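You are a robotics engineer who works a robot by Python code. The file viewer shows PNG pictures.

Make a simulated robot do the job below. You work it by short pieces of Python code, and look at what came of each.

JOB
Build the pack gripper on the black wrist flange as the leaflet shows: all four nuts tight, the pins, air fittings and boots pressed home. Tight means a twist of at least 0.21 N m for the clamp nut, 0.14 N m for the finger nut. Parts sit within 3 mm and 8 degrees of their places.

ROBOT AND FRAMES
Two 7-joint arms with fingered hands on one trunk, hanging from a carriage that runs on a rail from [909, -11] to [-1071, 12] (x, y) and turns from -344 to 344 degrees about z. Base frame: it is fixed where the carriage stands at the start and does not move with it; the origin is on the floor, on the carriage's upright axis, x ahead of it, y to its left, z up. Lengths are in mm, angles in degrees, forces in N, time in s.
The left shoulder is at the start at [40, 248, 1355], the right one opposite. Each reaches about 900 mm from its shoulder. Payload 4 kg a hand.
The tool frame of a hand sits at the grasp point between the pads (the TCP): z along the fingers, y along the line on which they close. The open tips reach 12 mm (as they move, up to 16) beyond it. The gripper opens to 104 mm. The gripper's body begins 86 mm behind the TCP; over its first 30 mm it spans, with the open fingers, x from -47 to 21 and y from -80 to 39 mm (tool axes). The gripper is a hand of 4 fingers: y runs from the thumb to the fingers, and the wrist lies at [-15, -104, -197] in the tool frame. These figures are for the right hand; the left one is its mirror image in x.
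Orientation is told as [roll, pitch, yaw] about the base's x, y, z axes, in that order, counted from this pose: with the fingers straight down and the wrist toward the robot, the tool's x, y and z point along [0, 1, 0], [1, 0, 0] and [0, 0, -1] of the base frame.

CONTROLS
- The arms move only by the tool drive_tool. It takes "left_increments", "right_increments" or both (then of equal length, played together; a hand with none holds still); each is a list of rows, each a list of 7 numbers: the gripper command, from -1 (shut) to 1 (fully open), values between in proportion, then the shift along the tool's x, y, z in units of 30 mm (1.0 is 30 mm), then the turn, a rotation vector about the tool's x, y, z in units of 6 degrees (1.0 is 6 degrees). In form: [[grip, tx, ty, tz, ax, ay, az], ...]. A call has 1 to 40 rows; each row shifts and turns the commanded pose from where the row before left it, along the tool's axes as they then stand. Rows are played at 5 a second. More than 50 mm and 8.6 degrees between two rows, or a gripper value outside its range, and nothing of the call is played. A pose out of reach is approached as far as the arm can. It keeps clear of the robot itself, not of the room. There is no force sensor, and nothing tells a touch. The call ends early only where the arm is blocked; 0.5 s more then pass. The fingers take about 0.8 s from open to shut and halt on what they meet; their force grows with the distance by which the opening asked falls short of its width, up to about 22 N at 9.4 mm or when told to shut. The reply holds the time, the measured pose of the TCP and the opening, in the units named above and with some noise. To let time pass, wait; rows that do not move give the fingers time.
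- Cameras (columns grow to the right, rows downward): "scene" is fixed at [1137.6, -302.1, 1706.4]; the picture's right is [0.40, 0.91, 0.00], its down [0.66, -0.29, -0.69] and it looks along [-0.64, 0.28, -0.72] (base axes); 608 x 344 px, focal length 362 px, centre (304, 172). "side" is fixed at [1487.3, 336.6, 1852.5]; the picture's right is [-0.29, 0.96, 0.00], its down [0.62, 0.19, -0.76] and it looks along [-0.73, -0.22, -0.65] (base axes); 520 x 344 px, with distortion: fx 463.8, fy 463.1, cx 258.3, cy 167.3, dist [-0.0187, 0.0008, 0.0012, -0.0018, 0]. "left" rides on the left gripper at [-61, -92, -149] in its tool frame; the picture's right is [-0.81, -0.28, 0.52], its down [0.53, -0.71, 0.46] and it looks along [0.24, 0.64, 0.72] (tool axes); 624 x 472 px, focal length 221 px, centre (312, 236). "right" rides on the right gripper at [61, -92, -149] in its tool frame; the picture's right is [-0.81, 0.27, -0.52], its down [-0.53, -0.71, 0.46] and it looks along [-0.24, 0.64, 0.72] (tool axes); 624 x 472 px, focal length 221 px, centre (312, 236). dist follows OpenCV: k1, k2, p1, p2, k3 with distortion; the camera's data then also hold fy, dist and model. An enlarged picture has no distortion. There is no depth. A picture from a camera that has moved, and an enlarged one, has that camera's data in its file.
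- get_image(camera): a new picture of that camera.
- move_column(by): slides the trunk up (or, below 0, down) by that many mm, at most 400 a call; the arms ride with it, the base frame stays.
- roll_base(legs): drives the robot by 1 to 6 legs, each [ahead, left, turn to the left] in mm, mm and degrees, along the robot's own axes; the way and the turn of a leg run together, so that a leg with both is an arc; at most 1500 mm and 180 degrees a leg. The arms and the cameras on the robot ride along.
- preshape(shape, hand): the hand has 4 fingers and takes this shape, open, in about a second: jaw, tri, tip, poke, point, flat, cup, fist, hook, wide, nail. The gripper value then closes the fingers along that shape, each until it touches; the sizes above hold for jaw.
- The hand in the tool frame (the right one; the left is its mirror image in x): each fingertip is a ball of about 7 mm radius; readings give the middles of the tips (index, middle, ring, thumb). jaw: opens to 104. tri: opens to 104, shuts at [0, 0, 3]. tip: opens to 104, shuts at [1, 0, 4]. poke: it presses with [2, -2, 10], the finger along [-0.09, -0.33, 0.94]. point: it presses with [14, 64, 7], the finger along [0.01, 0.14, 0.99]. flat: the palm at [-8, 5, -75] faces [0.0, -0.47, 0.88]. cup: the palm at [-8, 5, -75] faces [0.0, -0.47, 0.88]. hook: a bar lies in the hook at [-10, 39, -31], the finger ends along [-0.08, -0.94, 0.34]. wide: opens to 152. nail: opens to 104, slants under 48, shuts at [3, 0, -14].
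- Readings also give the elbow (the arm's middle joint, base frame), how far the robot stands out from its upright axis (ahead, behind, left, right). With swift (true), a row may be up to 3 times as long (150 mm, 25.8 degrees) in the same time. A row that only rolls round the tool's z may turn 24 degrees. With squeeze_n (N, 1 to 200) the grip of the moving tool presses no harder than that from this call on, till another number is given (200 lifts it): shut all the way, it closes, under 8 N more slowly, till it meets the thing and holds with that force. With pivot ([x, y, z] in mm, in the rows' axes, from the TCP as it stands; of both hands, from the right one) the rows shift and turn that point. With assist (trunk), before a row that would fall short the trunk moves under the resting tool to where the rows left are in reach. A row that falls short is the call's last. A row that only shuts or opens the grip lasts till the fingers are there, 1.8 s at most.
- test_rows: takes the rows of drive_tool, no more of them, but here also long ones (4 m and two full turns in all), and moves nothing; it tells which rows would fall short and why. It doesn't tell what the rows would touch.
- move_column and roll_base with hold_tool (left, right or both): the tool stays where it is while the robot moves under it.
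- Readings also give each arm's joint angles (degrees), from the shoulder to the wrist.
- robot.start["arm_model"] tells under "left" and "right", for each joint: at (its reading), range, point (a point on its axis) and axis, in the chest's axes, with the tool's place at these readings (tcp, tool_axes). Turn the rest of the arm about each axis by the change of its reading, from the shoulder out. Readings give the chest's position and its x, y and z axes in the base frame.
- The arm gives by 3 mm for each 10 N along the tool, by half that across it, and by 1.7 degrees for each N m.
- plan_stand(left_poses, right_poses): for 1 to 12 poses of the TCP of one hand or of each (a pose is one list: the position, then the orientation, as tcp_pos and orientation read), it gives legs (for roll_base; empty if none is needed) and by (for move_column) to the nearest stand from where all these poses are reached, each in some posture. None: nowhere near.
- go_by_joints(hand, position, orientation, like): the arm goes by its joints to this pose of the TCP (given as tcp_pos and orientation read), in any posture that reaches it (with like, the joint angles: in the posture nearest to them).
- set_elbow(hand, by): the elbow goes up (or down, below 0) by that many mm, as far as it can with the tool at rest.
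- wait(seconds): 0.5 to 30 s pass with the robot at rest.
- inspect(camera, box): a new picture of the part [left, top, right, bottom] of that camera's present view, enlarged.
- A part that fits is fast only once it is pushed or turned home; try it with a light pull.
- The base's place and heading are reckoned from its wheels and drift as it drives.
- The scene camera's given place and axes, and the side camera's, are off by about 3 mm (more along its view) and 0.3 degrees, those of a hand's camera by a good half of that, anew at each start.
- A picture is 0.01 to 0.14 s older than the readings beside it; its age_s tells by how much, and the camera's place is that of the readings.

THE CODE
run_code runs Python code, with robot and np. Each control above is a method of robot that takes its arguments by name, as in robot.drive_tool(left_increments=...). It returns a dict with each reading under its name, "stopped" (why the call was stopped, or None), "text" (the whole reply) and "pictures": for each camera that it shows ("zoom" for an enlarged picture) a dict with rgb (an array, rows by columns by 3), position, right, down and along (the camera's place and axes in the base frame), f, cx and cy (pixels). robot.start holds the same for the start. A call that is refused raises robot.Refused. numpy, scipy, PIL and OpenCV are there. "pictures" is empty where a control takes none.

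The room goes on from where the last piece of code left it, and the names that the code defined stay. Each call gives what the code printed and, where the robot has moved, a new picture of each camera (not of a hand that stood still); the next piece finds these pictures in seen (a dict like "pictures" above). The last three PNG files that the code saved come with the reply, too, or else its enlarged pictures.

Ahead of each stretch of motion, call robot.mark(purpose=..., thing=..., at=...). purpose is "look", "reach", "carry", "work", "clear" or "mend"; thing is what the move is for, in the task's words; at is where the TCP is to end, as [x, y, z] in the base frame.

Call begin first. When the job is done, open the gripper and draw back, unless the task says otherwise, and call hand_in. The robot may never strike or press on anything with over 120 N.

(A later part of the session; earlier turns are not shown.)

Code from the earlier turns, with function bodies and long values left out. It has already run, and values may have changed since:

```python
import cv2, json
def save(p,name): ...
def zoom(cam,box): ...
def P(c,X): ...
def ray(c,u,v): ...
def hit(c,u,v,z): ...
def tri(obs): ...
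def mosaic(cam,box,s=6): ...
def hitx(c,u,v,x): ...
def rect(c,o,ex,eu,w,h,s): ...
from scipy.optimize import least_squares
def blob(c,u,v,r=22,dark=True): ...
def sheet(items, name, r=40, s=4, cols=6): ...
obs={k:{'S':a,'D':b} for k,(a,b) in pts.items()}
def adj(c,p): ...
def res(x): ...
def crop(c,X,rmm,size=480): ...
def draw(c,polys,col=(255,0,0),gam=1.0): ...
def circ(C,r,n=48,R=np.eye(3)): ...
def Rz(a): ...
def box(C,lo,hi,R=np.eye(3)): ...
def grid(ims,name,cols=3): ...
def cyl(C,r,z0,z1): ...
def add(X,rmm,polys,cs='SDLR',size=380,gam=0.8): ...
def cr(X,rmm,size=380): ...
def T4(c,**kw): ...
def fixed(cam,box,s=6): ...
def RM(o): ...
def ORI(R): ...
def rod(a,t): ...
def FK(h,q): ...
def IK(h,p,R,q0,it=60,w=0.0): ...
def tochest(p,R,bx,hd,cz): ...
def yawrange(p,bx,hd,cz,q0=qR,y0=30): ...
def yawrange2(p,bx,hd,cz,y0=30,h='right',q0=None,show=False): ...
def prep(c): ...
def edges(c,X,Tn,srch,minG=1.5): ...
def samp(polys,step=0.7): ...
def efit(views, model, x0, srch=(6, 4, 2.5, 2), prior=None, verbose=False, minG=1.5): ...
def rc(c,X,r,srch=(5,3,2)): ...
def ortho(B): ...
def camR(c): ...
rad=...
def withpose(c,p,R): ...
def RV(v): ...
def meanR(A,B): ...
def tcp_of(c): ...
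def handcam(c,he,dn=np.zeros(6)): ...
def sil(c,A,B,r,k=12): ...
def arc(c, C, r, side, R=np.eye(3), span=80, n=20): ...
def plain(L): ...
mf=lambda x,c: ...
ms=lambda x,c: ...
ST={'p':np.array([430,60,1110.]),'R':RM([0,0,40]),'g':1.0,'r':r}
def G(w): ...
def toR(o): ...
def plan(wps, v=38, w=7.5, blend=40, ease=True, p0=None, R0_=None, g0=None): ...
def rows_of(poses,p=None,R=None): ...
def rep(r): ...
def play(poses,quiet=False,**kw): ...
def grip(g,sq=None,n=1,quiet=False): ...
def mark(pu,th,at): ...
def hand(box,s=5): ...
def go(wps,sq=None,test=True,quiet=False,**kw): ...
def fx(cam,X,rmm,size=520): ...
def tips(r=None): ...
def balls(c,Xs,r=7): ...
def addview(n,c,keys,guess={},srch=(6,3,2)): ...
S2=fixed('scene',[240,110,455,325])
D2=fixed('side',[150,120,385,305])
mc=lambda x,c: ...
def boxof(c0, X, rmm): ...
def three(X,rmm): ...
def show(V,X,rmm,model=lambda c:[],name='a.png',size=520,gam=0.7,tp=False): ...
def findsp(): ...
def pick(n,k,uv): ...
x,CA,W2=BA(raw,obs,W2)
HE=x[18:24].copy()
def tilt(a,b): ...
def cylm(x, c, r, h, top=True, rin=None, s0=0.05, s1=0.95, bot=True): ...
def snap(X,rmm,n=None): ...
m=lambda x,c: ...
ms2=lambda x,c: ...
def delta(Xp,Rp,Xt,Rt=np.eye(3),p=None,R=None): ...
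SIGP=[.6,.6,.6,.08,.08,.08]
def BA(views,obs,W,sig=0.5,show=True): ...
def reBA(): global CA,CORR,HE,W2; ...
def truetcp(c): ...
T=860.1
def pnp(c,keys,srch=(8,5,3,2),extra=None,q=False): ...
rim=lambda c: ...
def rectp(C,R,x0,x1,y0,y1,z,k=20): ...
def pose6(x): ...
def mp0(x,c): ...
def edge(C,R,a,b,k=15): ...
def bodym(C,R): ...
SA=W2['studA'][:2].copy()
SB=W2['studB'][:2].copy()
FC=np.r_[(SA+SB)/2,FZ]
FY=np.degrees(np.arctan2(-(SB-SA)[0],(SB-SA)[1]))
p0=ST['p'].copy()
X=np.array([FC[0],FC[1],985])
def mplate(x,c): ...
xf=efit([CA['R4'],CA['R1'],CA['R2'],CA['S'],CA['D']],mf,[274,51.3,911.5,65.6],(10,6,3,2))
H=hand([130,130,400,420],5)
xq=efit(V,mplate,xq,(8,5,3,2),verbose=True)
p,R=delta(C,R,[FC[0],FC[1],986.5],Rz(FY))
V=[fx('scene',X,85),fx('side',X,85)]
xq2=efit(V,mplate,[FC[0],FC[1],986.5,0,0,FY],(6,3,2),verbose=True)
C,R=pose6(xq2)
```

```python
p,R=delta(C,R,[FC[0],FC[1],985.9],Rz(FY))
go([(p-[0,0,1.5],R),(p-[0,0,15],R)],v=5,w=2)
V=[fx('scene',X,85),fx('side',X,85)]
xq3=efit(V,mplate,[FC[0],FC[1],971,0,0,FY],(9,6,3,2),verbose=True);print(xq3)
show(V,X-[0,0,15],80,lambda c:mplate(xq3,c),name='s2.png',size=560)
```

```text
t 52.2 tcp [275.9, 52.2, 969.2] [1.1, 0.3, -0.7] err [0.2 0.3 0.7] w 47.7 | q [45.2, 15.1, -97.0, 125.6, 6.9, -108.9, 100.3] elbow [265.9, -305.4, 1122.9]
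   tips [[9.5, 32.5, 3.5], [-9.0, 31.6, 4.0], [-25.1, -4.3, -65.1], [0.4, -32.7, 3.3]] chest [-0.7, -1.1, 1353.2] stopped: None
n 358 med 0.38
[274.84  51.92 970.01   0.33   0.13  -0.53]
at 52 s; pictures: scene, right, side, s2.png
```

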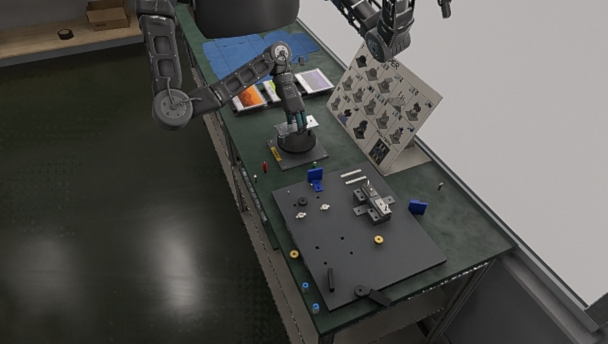

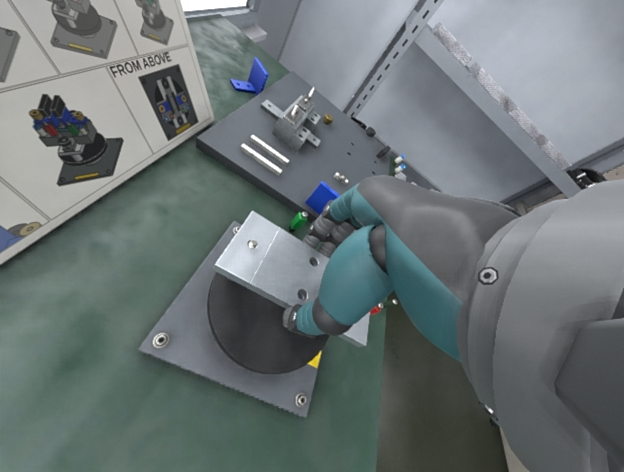

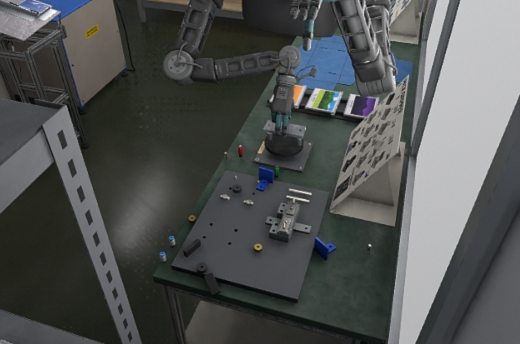

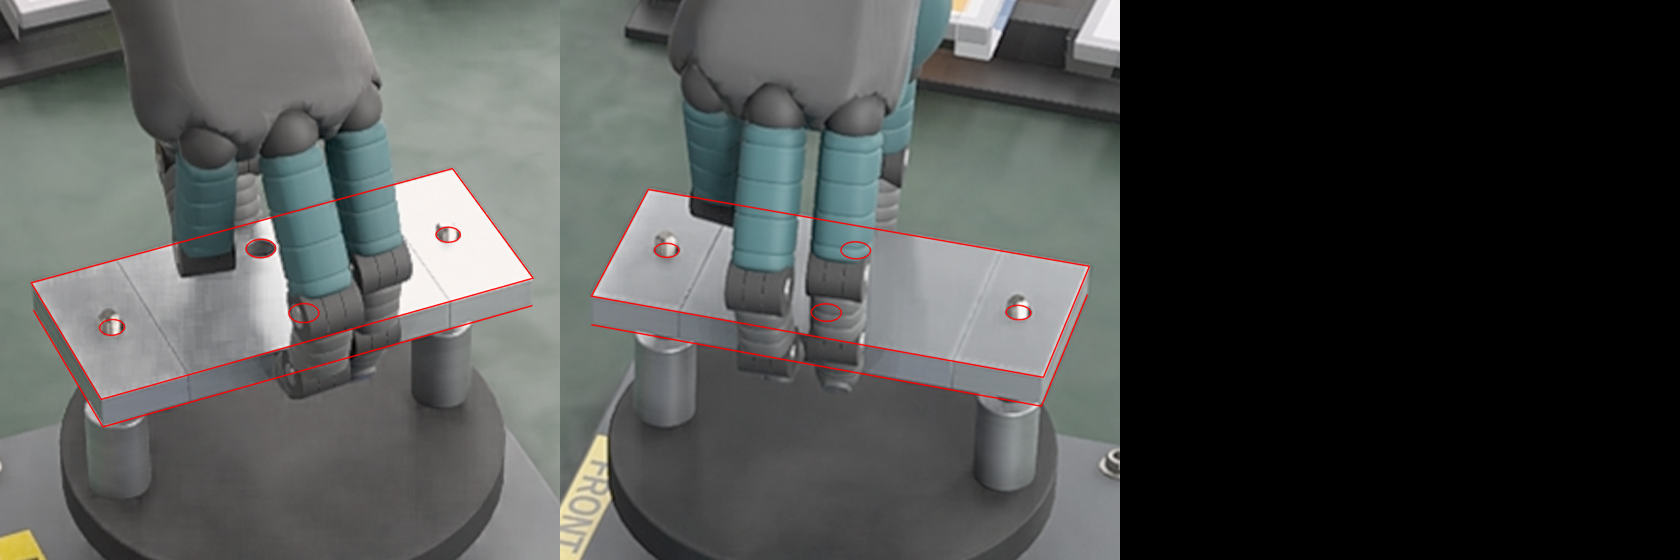

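```python
go([(ST['p']-[0.3,0.3,20.3],)],v=9,quiet=True)
mark('clear','plate',ST['p']+[0,0,50])
grip(G(68))
V=[fx('scene',X-[0,0,30],85),fx('side',X-[0,0,30],85)]
xq4=efit(V,mplate,[FC[0],FC[1],949.7,0,0,FY],(6,3,2),verbose=True);print('plate',xq4)
c=CA['R6'];ims=[]
for d in (6,8):
    ims.append(draw(crop(c,W2['pl_p1'],9,420),[circ(W2['pl_p1'],4.2),circ(W2['pl_p1']-[0,0,d],4.2)]))
pa=tri([(S2,92.5,397),(D2,453.5,197)]);print(pa)
X0=pa[0]-[0,0,15];Vp=[fx('scene',X0,30),fx('side',X0,30)]
mpin=lambda x,c:sil(c,[x[0],x[1],T+2],[x[0],x[1],T+27],4,25)+[arc(c,[x[0],x[1],T+29.3],4,-1)]
xa=efit(Vp,mpin,pa[0][:2],(4,3,2),verbose=True);print(xa)
ims+=[draw(crop(c,X0,22,420),plain(mpin(xa,c))+[circ([*xa,T+30],3),circ([*xa,T],3.5)]) for c in Vp]
grid(ims,'s1.png',4)
```

```text
t 54.7 tcp [275.7, 51.8, 948.8] [1.1, 0.4, -0.6] err [0.3 0.2 0.6] w 68.3 | q [44.0, 15.6, -98.5, 123.4, 5.1, -106.3, 100.8] elbow [259.3, -307.0, 1120.4]
   tips [[8.2, 41.0, 4.4], [-9.0, 41.4, 4.0], [-25.9, -7.3, -55.5], [-0.4, -42.6, 2.9]] chest [-0.6, -1.1, 1353.2] stopped: None
n 364 med 0.25
plate [274.34  52.06 949.84  -0.05  -0.07  -0.5 ]
(array([ 362.79, -125.4 ,  889.52]), array([0.19, 0.19]))
n 136 med 0.28
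[ 362.87 -127.18]
at 55 s; pictures: scene, right, side, s1.png
```

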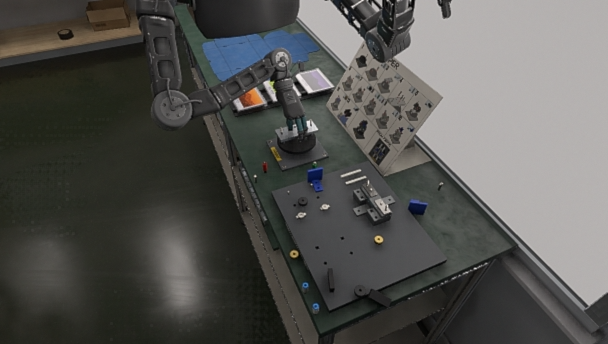

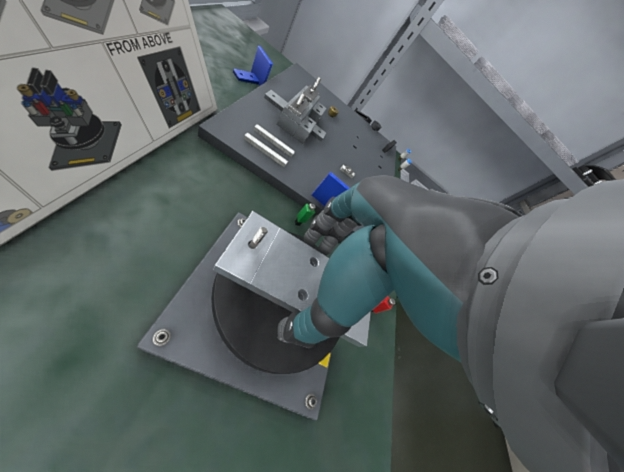

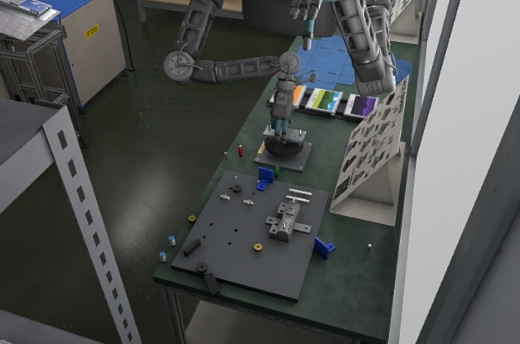

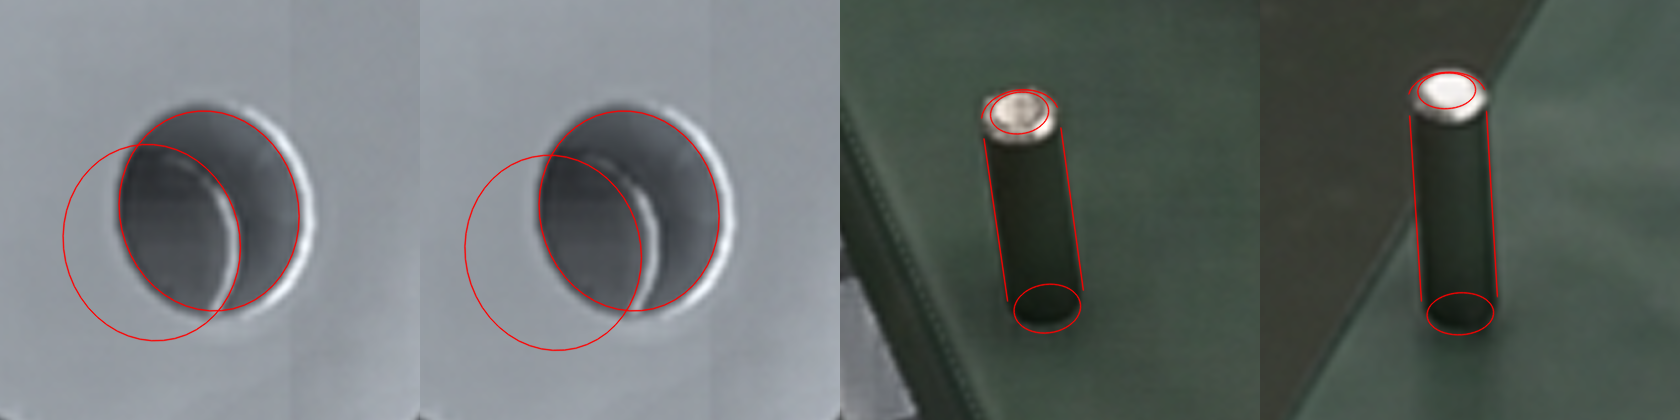

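```python
PLATE=xq4.copy(); PA=np.array([362.9,-127.2])
mark('reach','first pin',[PA[0],PA[1],886])
p0=ST['p'].copy()
go([(p0+[0,0,22],5),(p0+[10,-10,62],25),([PA[0],PA[1],1000],70),([PA[0],PA[1],940],70)],blend=30)
def shape(s):
    r=robot.preshape(shape=s,hand='right'); ST['g']=1.0; rep(r)
shape('tip')
X0=np.array([PA[0],PA[1],880]);H=hand([130,200,400,420],5);save(H,'s1.png')
V=[H,fx('scene',X0,50),fx('side',X0,50)]
show(V,X0,40,lambda c:cyl(PA,4,T,T+30),name='s2.png',tp=True)
```

```text
t 57.8 tcp [363.0, -126.7, 939.4] [0.1, -0.1, 69.9] err [ 0.1  0.5 -0.6] w 68.3 | q [73.1, 61.3, -110.8, 124.2, 60.6, -29.5, 1.3] elbow [210.7, -518.0, 1292.9]
   tips [[8.2, 41.0, 4.4], [-9.0, 41.4, 4.0], [-25.9, -7.3, -55.5], [-0.4, -42.6, 2.9]] chest [0.4, -0.8, 1353.7] stopped: None
t 58.7 tcp [363.4, -126.9, 939.9] [0.1, -0.1, 69.9] err [ 0.5  0.3 -0.1] w 98.0 | q [73.2, 61.3, -110.7, 124.2, 60.6, -29.5, 1.3] elbow [210.7, -518.0, 1292.9]
   tips [[0.2, 58.2, 2.1], [-8.9, -3.0, -45.8], [-25.9, -7.3, -55.5], [0.3, -58.4, 1.7]] chest [0.4, -0.8, 1353.6] stopped: None
at 62 s; pictures: scene, right, side, s1.png, s2.png
```

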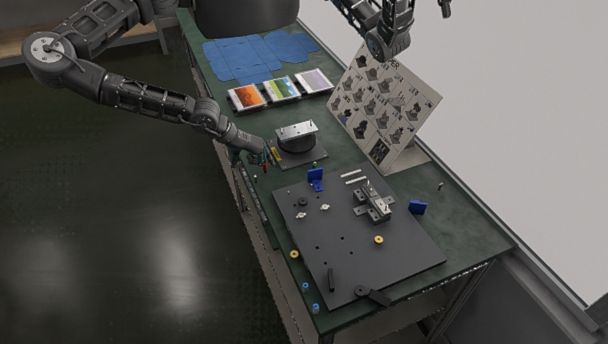

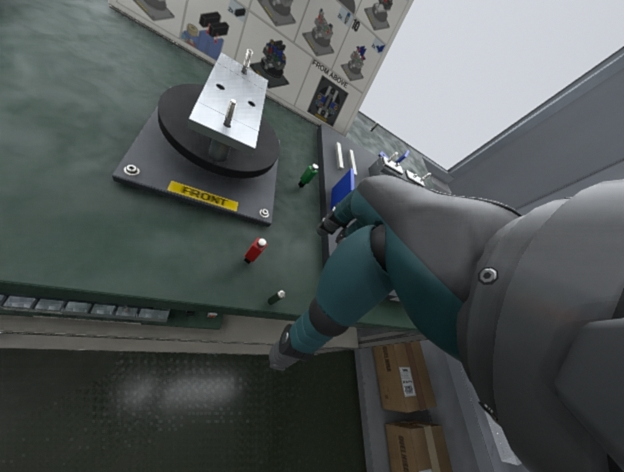

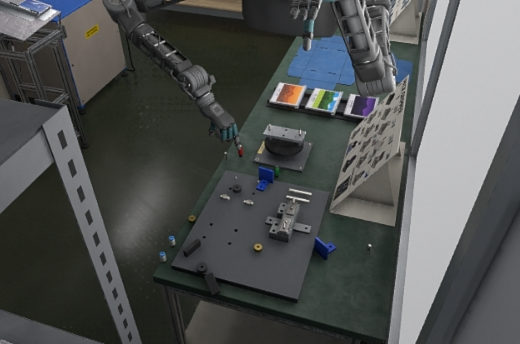

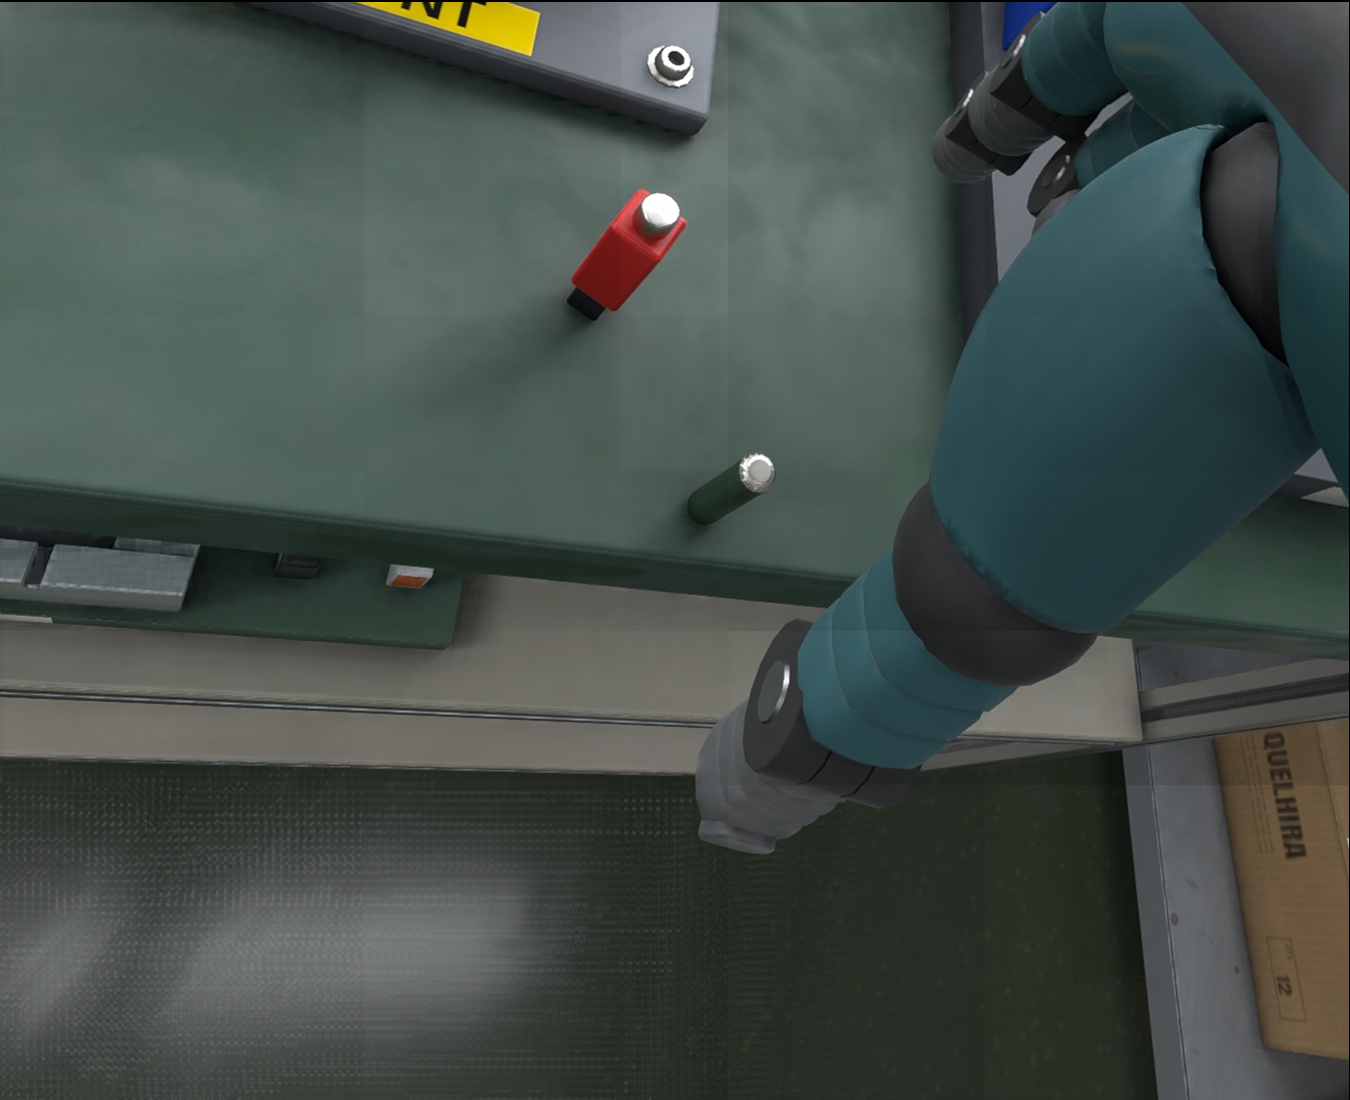

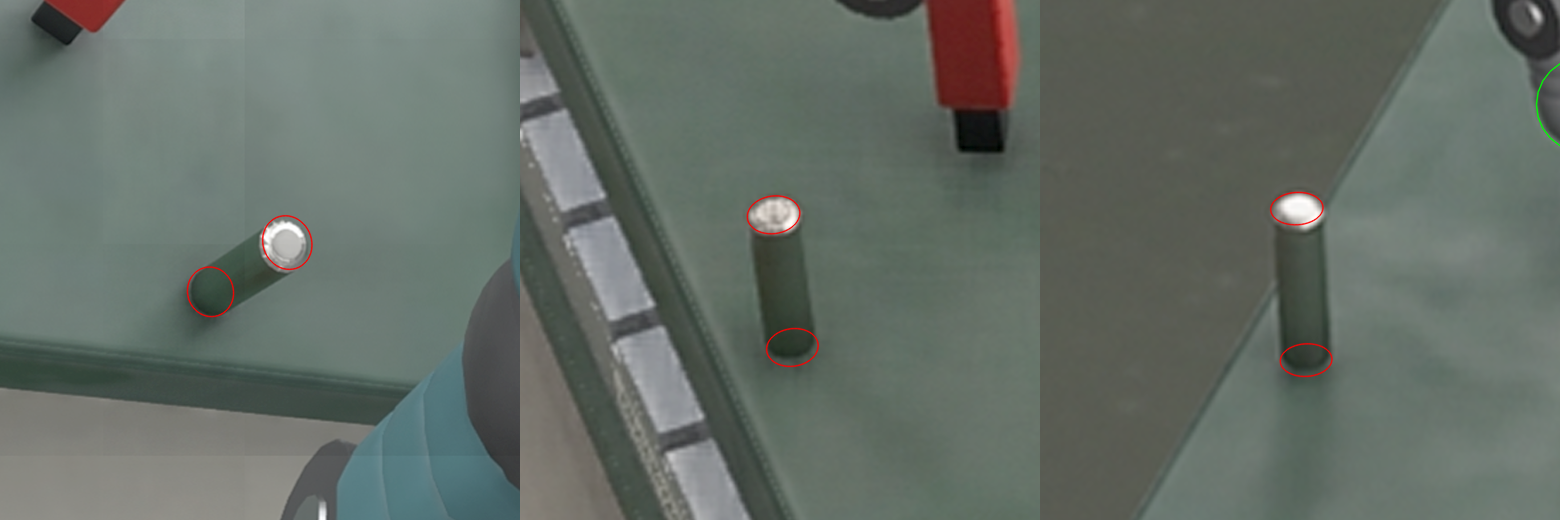

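```python
go([([PA[0],PA[1],915],70,G(30)),([PA[0],PA[1],908],70,G(24)),([PA[0],PA[1],885],70,G(24))],v=12)
def inhand(V,model,x0,srch=(8,5,3,2),prior=None):
    return efit(V,model,x0,srch,verbose=True,prior=prior)
def totool(c,X):
    p,R=truetcp(c); return R.T@(np.asarray(X,float)-p)
X0=np.array([PA[0],PA[1],880]);V=three(X0,35)
show(V,X0,28,lambda c:cyl(PA,4,T,T+30),name='s2.png',tp=True)
xh=efit(V[:1],lambda x,c:[circ([x[0],x[1],T+30],2.5),circ([x[0],x[1],T+28.6],4)]+sil(c,[x[0],x[1],T+3],[x[0],x[1],T+27],4,25),PA,(10,6,3,2),verbose=True)
print(xh,totool(V[0],[*xh,881]))
```

```text
t 65.9 tcp [362.7, -125.8, 884.6] [0.1, -0.1, 69.9] err [-0.2  1.4 -0.4] w 24.6 | q [66.4, 57.3, -111.1, 117.0, 55.1, -24.6, 2.3] elbow [217.7, -504.9, 1261.6]
   tips [[1.8, 11.8, 2.6], [-9.2, -3.8, -49.5], [-25.2, -6.8, -56.8], [0.6, -11.8, 0.4]] chest [0.4, -0.8, 1353.6] stopped: None
n 98 med 0.53
[ 362.54 -126.86] [-0.28 -0.79  3.87]
at 66 s; pictures: scene, right, side, s2.png
```

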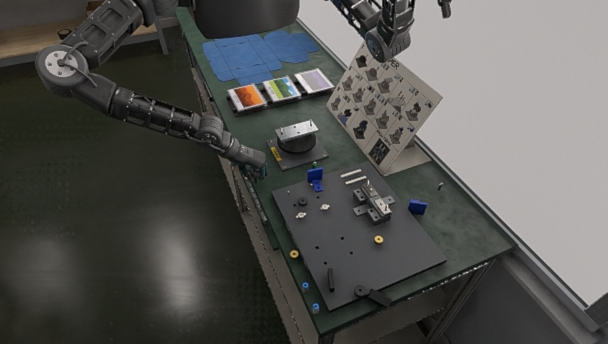

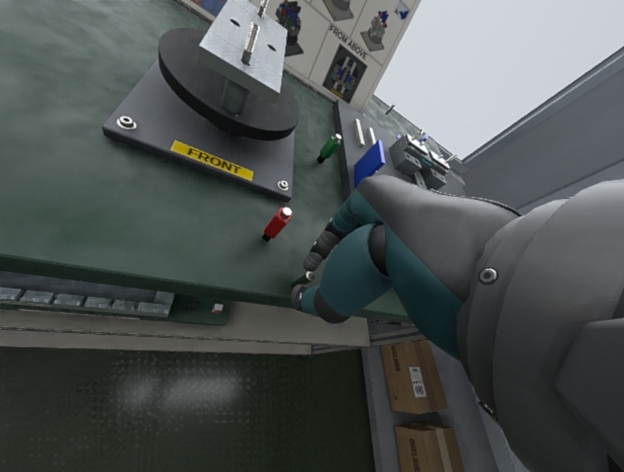

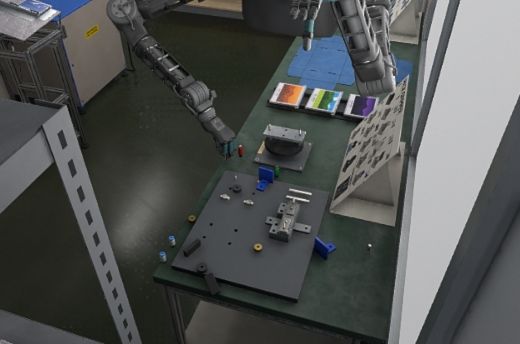

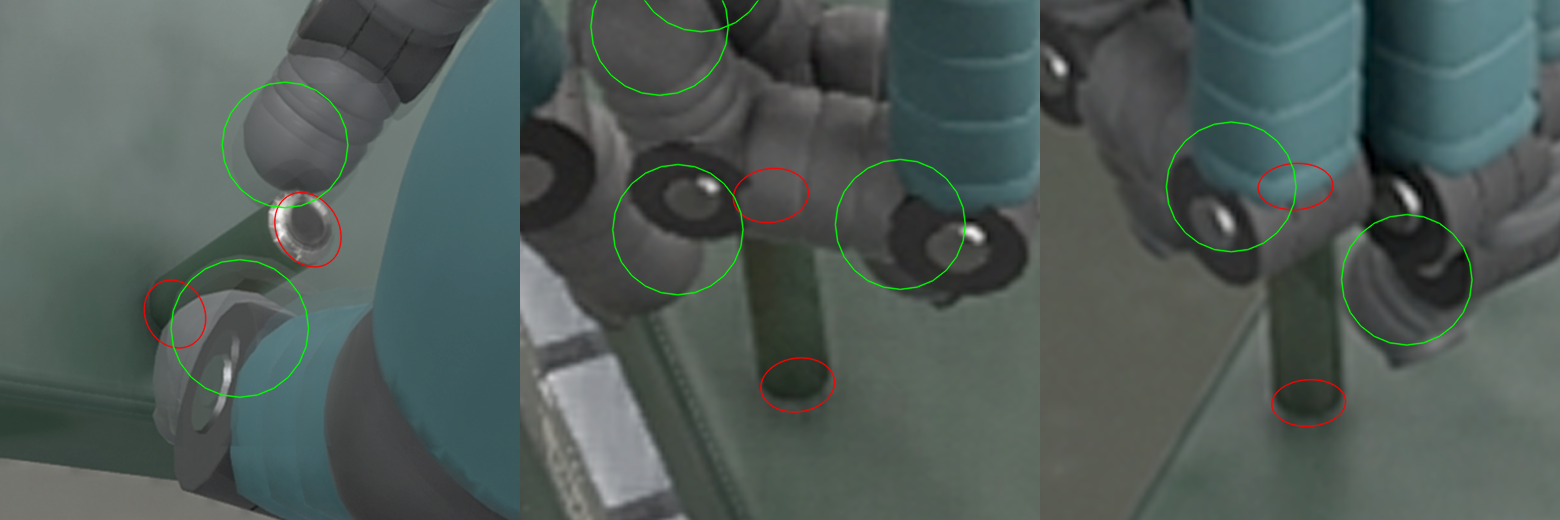

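```python
go([(ST['p']+ST['R']@[-1.2,-0.8,0],)],quiet=True)
grip(-1,sq=7)
V=three(X0,35)
mpin5=lambda x,c:cylm(x,c,4,30,top=False,bot=False,s0=0.08,s1=0.92)+[circ(np.array(x[:3])+tilt(x[3],x[4])[:,2]*30,2.5,16,tilt(x[3],x[4])),arc(c,np.array(x[:3])+tilt(x[3],x[4])[:,2]*28.6,4,-1,tilt(x[3],x[4]),n=12)]
show(V,X0,22,lambda c:cyl(PA,4,T,T+30),name='s1.png',tp=True)
```

```text
t 68.4 tcp [362.4, -127.4, 885.5] [0.1, -0.1, 69.9] err [-1.4  1.   0.5] w 4.2 | q [66.5, 57.4, -111.2, 117.0, 55.4, -24.5, 1.9] elbow [219.2, -507.2, 1265.2]
   tips [[1.5, 8.6, 4.2], [-8.2, -2.6, -52.3], [-24.3, -6.3, -60.4], [-0.5, -10.4, 2.8]] chest [0.4, -0.8, 1353.6] stopped: None
at 68 s; pictures: scene, right, side, s1.png
```

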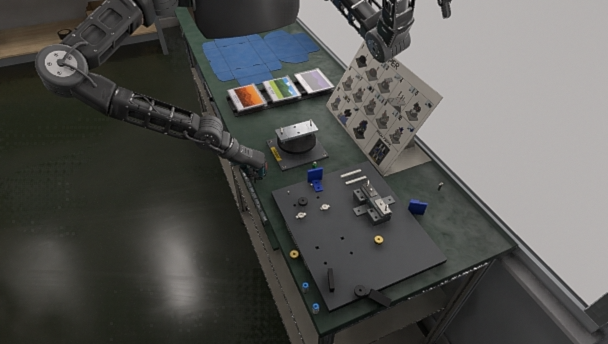

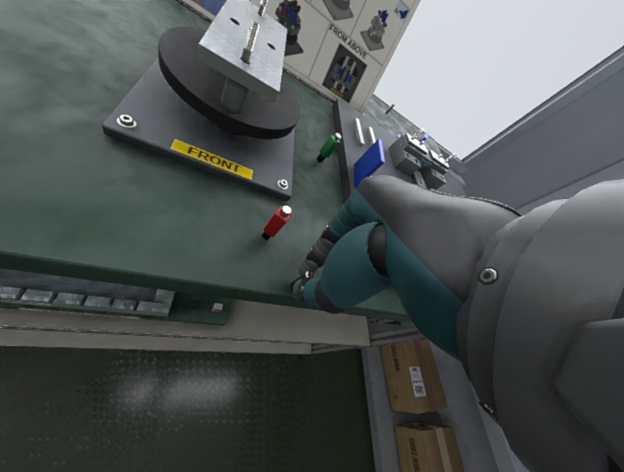

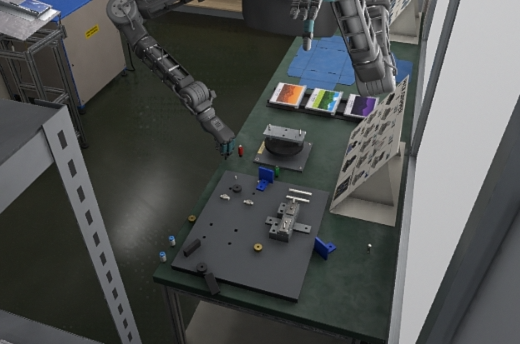

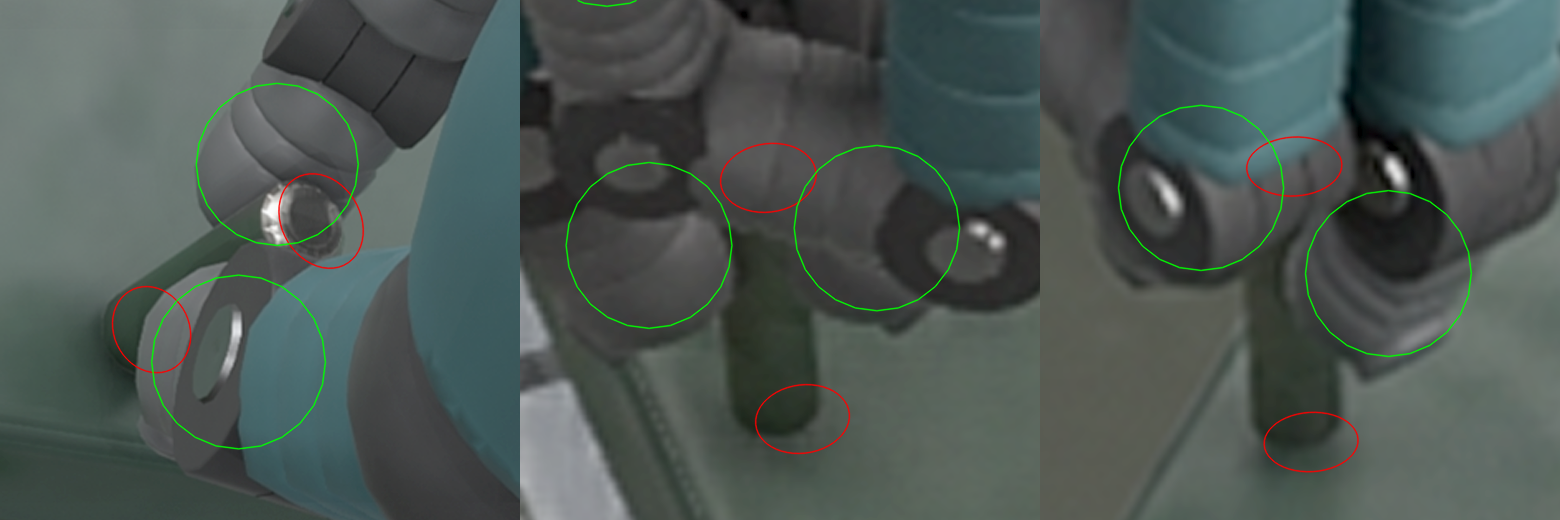

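```python
C,R=pose6(PLATE);HP1=C+R@[-16,0,0];HP2=C+R@[16,0,0];print(HP1,HP2)
mark('carry','first pin',[HP1[0],HP1[1],968])
p0=ST['p'].copy()
go([(p0+[0,0,50],),([330,-70,1020],85),([HP1[0],HP1[1]-5,1020],90),([HP1[0],HP1[1],982],90)],v=32,blend=30)
X=np.array([HP1[0],HP1[1],966]);V=three(X,40)
platem=lambda c:mplate(PLATE,c)
H=hand([170,170,400,420],6)
V[0]=pnp(H,['bolt1','bolt3','bolt4'],extra=lambda c:rim(c)+platem(c))
xs=efit(V,mpin5,[HP1[0],HP1[1],957,0,0],(12,9,6,3,2),verbose=True);print(xs)
show(V,X,24,lambda c:mpin5(xs,c)+platem(c),name='s2.png')
save(dict(rgb=draw(V[0],plain(rim(V[0])+platem(V[0])))),'s1.png')
```

```text
[258.34  52.2  949.82] [290.34  51.92 949.86]
t 71.3 tcp [258.1, 52.7, 981.1] [0.1, 0.1, 90.1] err [-0.2  0.5 -0.9] w 4.2 | q [72.3, 31.5, -107.4, 128.0, 51.2, -43.5, 16.6] elbow [316.1, -393.9, 1258.2]
   tips [[1.5, 8.6, 4.2], [-9.1, -2.2, -58.4], [-25.0, -4.6, -65.1], [-0.5, -10.4, 2.8]] chest [-0.6, 1.2, 1354.2] stopped: None
pnp [-1.05  1.04 -0.85 -0.5  -0.17  0.2 ] n 190 med 0.71
n 104 med 0.54
[257.83  49.32 954.75  -6.36  -2.3 ]
at 71 s; pictures: scene, right, side, s2.png, s1.png
```

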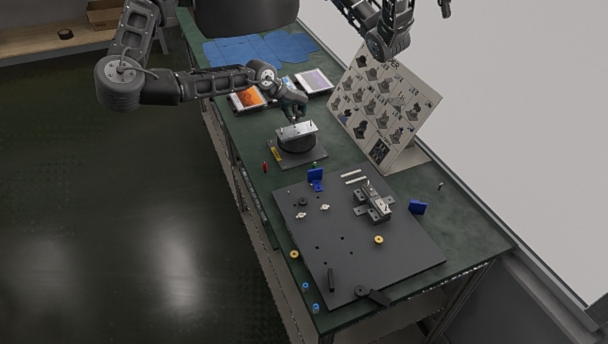

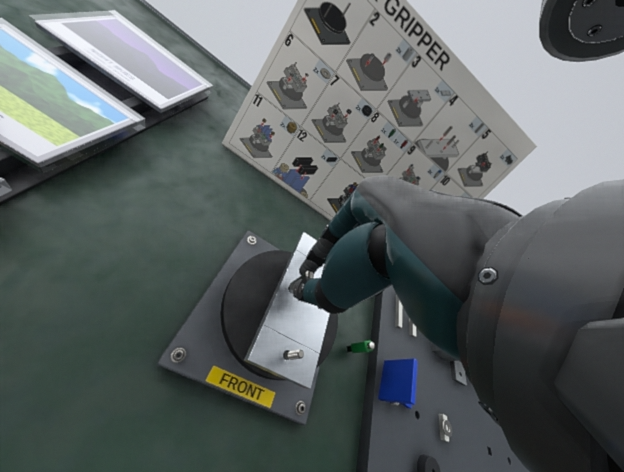

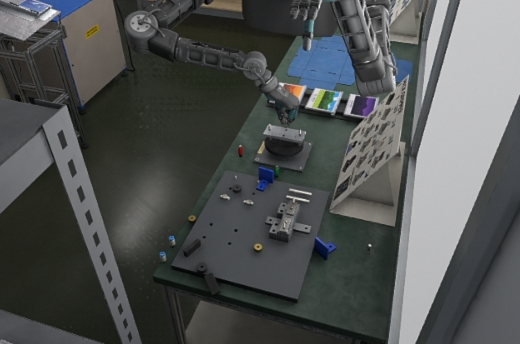

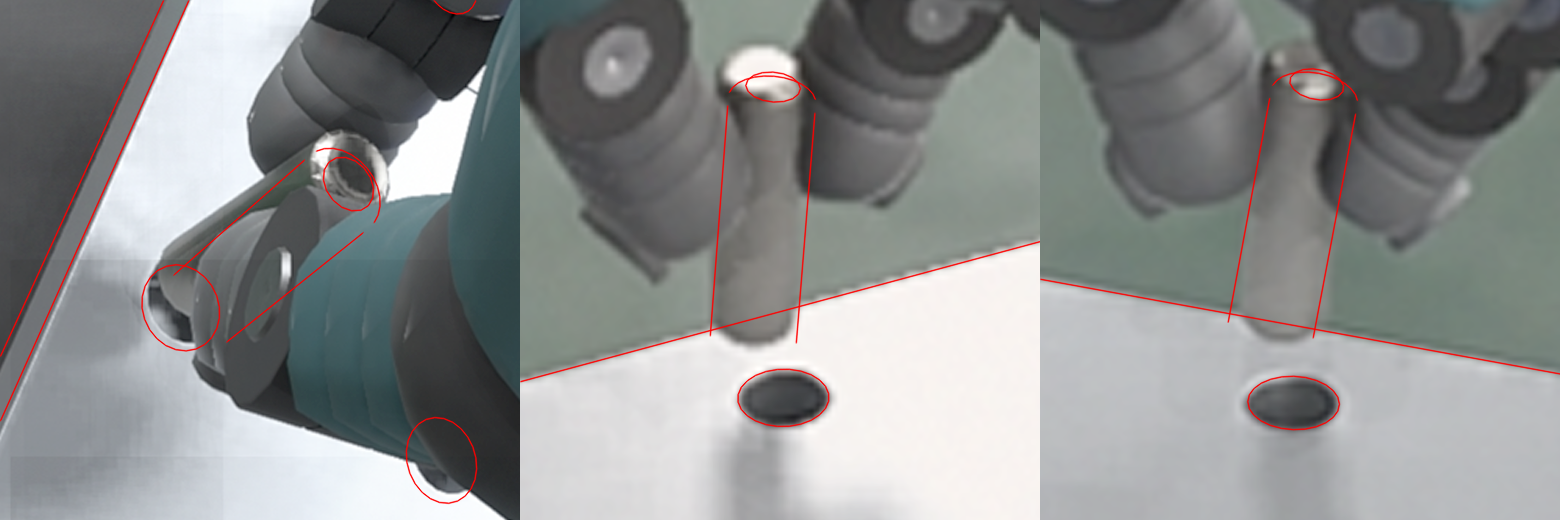

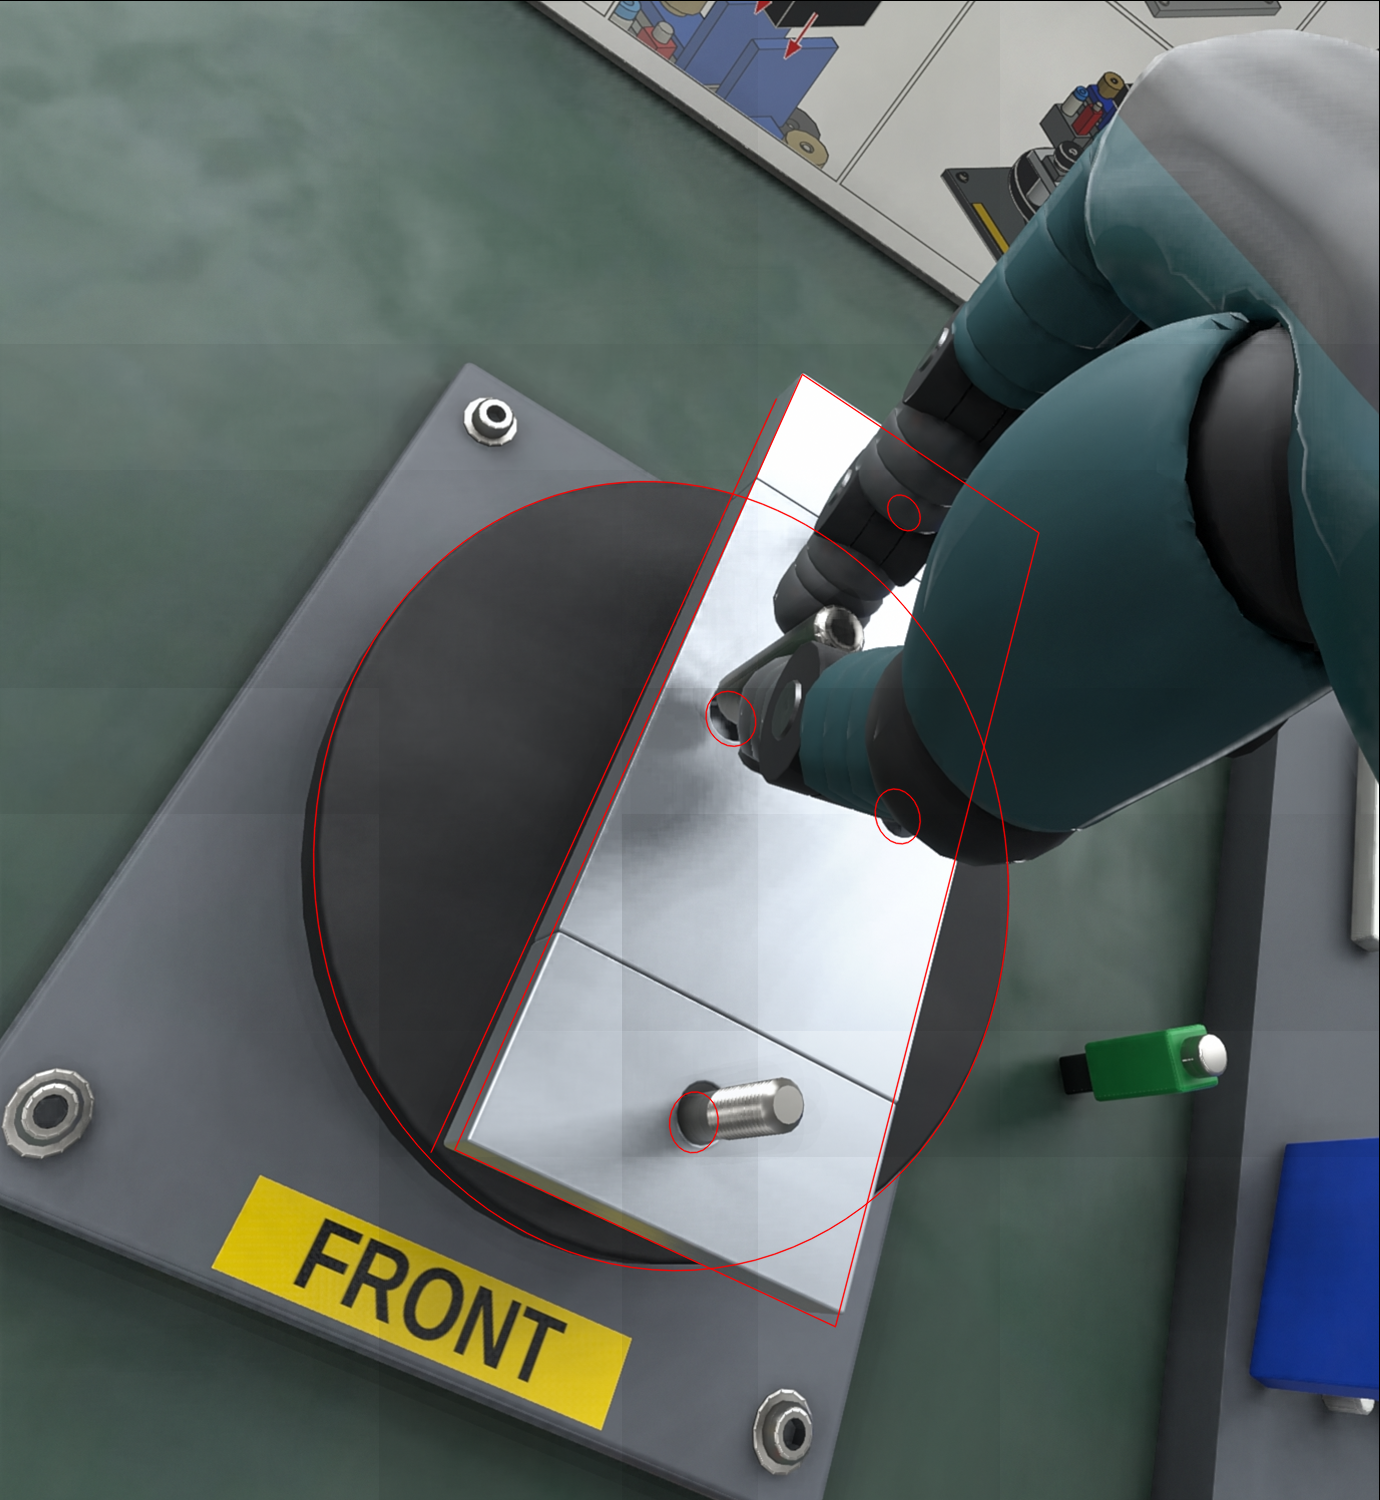

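```python
def grads(c):
    g=prep(c)
    if c.get('_gid')!=id(g):
        c['_gx']=cv2.Sobel(g,cv2.CV_32F,1,0,ksize=3)/8;c['_gy']=cv2.Sobel(g,cv2.CV_32F,0,1,ksize=3)/8;c['_gid']=id(g)
    return c['_gx'],c['_gy']
def score_uv(c,uv,n,cap=10):
    gx,gy=grads(c);H,Wd=gx.shape[:2]
    iu=np.clip(uv[...,0].astype(int),0,Wd-1);iv=np.clip(uv[...,1].astype(int),0,H-1)
    d=gx[iv,iu]*n[...,0:1]+gy[iv,iu]*n[...,1:2]
    return np.tanh(np.sqrt((d**2).mean(-1))/cap)
def projn(c,polys):
    X,Tn=samp(polys);uv=P(c,X);t=P(c,X+Tn*0.05)-uv;t/=np.linalg.norm(t,axis=1)[:,None]+1e-12
    return uv,np.stack([t[:,1],-t[:,0]],1)
def coarse2(c,polys,rng=24):
    uv,n=projn(c,polys);s=np.arange(-rng,rng+1);sh=np.stack(np.meshgrid(s,s),-1).reshape(-1,2)
    sc=score_uv(c,uv[None]+sh[:,None,:],n[None]).mean(1);i=np.argmax(sc);return sh[i],sc[i]
def boltm(X): return [circ(X,2.1,24),circ(X-[0,0,0.3],3.9,24),circ(X-[0,0,4.2],6.3,24)]
def lmk(c,k,rng=24):
    X=W2[k]; mdl=(lambda X:boltm(X)) if k[:4]=='bolt' else (lambda X:[circ(X,rad[k],30)])
    uv=P(c,X);H,Wd=c['rgb'].shape[:2]
    if not(20<uv[0]<Wd-20 and 20<uv[1]<H-20): return None
    sh,sc=coarse2(c,mdl(X),rng); X1=hit(c,*(uv+sh),X[2])
    u2,r2=rc(c,X1,rad[k],(2.5,2)); return np.array(u2),sc
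def pnp(c,keys,rng=24,q=False,minsc=0.45):
    c=handcam(c,HE); prep(c); grads(c); got={}
    for k in keys:
        o=lmk(c,k,rng)
        if o is not None and o[1]>minsc: got[k]=o
    Xs=np.array([W2[k] for k in got]);U=np.array([o[0] for o in got.values()])
    so=least_squares(lambda y:np.r_[(P(handcam(c,HE,y),Xs)-U).ravel()/0.8,y/np.array(SIGP)],np.zeros(6),loss='soft_l1',f_scale=1.5)
    so=least_squares(lambda y:np.r_[(P(handcam(c,HE,y),Xs)-U).ravel()/0.8,y/np.array(SIGP)],so.x,loss='cauchy',f_scale=2)
    cc=handcam(c,HE,so.x); cc['got']={k:tuple(o[0]) for k,o in got.items()}
    if not q: print('pnp',so.x,{k:(np.round(P(cc,W2[k])-o[0],1).tolist(),round(float(o[1]),2)) for k,o in got.items()})
    return cc
def csearch(V,model,x0,sd,n=600,it=4,cap=6,seed=0):
    rs=np.random.RandomState(seed);x=np.array(x0,float);sd=np.array(sd,float)
    f=lambda y:np.mean([score_uv(c,*projn(c,model(y,c)),cap=cap).mean() for c in V])
    best=f(x)
    for i in range(it):
        Y=x+rs.randn(n,len(x))*sd;S=np.array([f(y) for y in Y]);j=np.argmax(S)
        if S[j]>best: best=S[j];x=Y[j]
        sd=sd*0.5
    return x
rad['green_top']=3.85;rad['studA']=rad['studB']=1.97
for k in('bolt1','bolt2','bolt3','bolt4'): rad[k]=2.1
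V[0]=pnp(H,['bolt1','bolt3','bolt4','studA','green_top'])
cs_=[crop(c,X,24,520) for c in V]
top,e1=tri([(cs_[0],351,170),(cs_[1],760-520,63),(cs_[2],1297-1040,66)]);print(top,e1)
bot,e2=tri([(cs_[1],752-520,322),(cs_[2],1284-1040,320)]);print(bot,e2)
def pinm(x,c,r=4,h=30):
    R=tilt(x[3],x[4]);B=np.array(x[:3]);a=R[:,2]
    return sil(c,B+a*2,B+a*(h-2),r,18)+[circ(B+a*h,2.5,16,R),arc(c,B+a*(h-1.5),r,-1,R,n=12),arc(c,B+a*1.5,r,1,R,n=12,span=85)]
def from2(bot,top):
    a=(top-bot)/np.linalg.norm(top-bot); return np.r_[bot,np.degrees(-a[1]),np.degrees(a[0])]
x0=from2(bot,top);x0[:3]=top-30*tilt(*x0[3:])[:,2];print(x0)
xs=efit(V,pinm,x0,(4,3,2),verbose=True);print(xs)
show(V,X,24,lambda c:pinm(xs,c)+platem(c),name='s2.png')
```

```text
pnp [-1.06 -0.52 -0.6   0.02  0.02  0.01] {'bolt1': ([-1.7, -1.3], 0.74), 'bolt3': ([-0.3, 0.2], 0.61), 'bolt4': ([0.1, 0.7], 0.92), 'studA': ([0.1, 0.1], 0.83), 'green_top': ([1.3, -0.0], 0.97)}
[255.95  51.54 986.67] [0.81 0.4  1.17]
[255.63  50.36 957.2 ] [0.16 0.16]
[255.63  50.34 956.7   -2.29   0.62]
n 175 med 0.41
[255.88  50.36 956.37  -1.79   0.17]
at 71 s; pictures: s2.png
```

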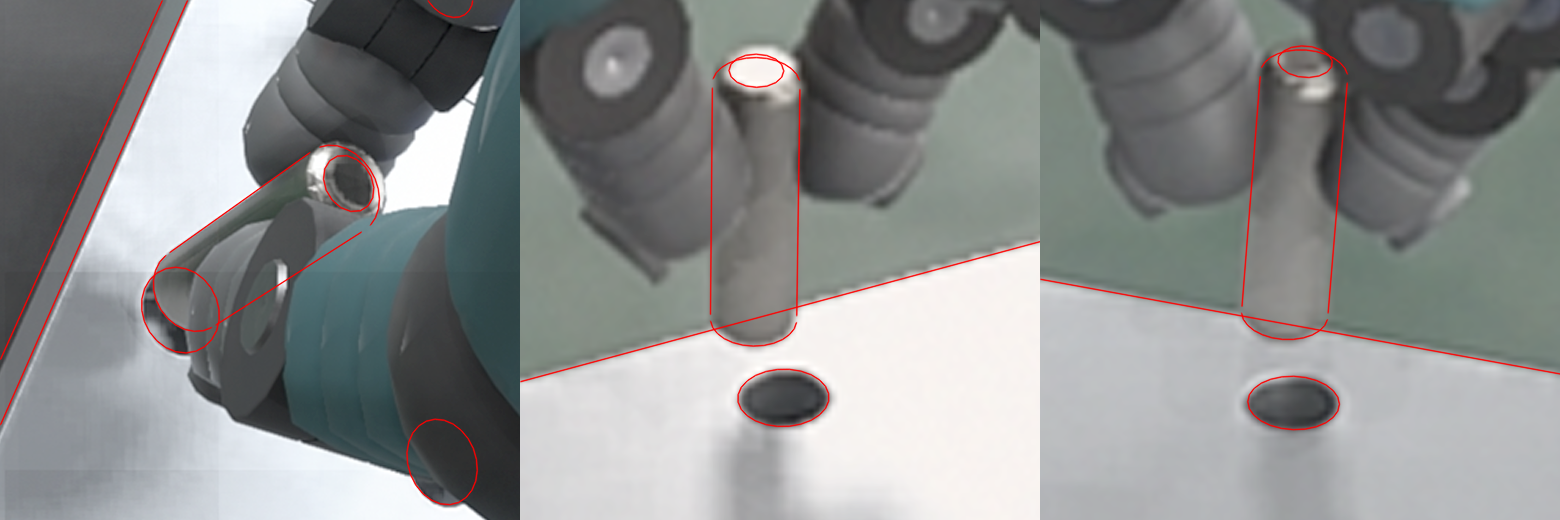

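```python
p,R=delta(xs[:3],tilt(*xs[3:5]),[HP1[0],HP1[1],952.0])
go([(p,R)],v=6,w=2)
def flview(X,rmm=30,keys=('bolt1','bolt2','bolt3','bolt4','studA','studB','green_top'),box=(150,170,400,430)):
    return [pnp(hand(list(box),6),keys),fx('scene',X,rmm),fx('side',X,rmm)]
V=flview(X,keys=['bolt1','bolt3','bolt4','studA','green_top'])
x0=csearch(V,pinm,[HP1[0],HP1[1],952,0,0],[.8,.8,.8,1,1],n=200)
xs=efit(V,pinm,x0,(3,2),verbose=True);print(x0,xs,'off',xs[:2]-HP1[:2])
show(V,X,24,lambda c:pinm(xs,c)+platem(c),name='s1.png')
```

```text
t 71.9 tcp [261.2, 53.8, 977.9] [-0.2, -1.6, 89.9] err [0.5 0.6 0.2] w 4.2 | q [71.3, 32.7, -107.5, 127.8, 50.0, -41.3, 15.8] elbow [312.3, -399.2, 1252.8]
   tips [[1.5, 8.6, 4.2], [-9.3, -2.3, -58.5], [-24.8, -4.1, -64.9], [1.9, -10.1, 2.9]] chest [-0.4, 1.2, 1354.2] stopped: None
pnp [-1.53 -0.26 -0.5   0.    0.    0.14] {'bolt1': ([-1.5, -1.5], 0.71), 'bolt3': ([-0.3, 0.6], 0.61), 'bolt4': ([0.1, 0.7], 0.91), 'studA': ([0.2, 0.0], 0.79), 'green_top': ([1.5, -0.3], 0.97)}
n 169 med 0.45
[258.31  51.68 953.17  -0.3    0.09] [258.26  51.58 953.12  -0.22   0.13] off [-0.08 -0.62]
at 72 s; pictures: scene, right, side, s1.png
```

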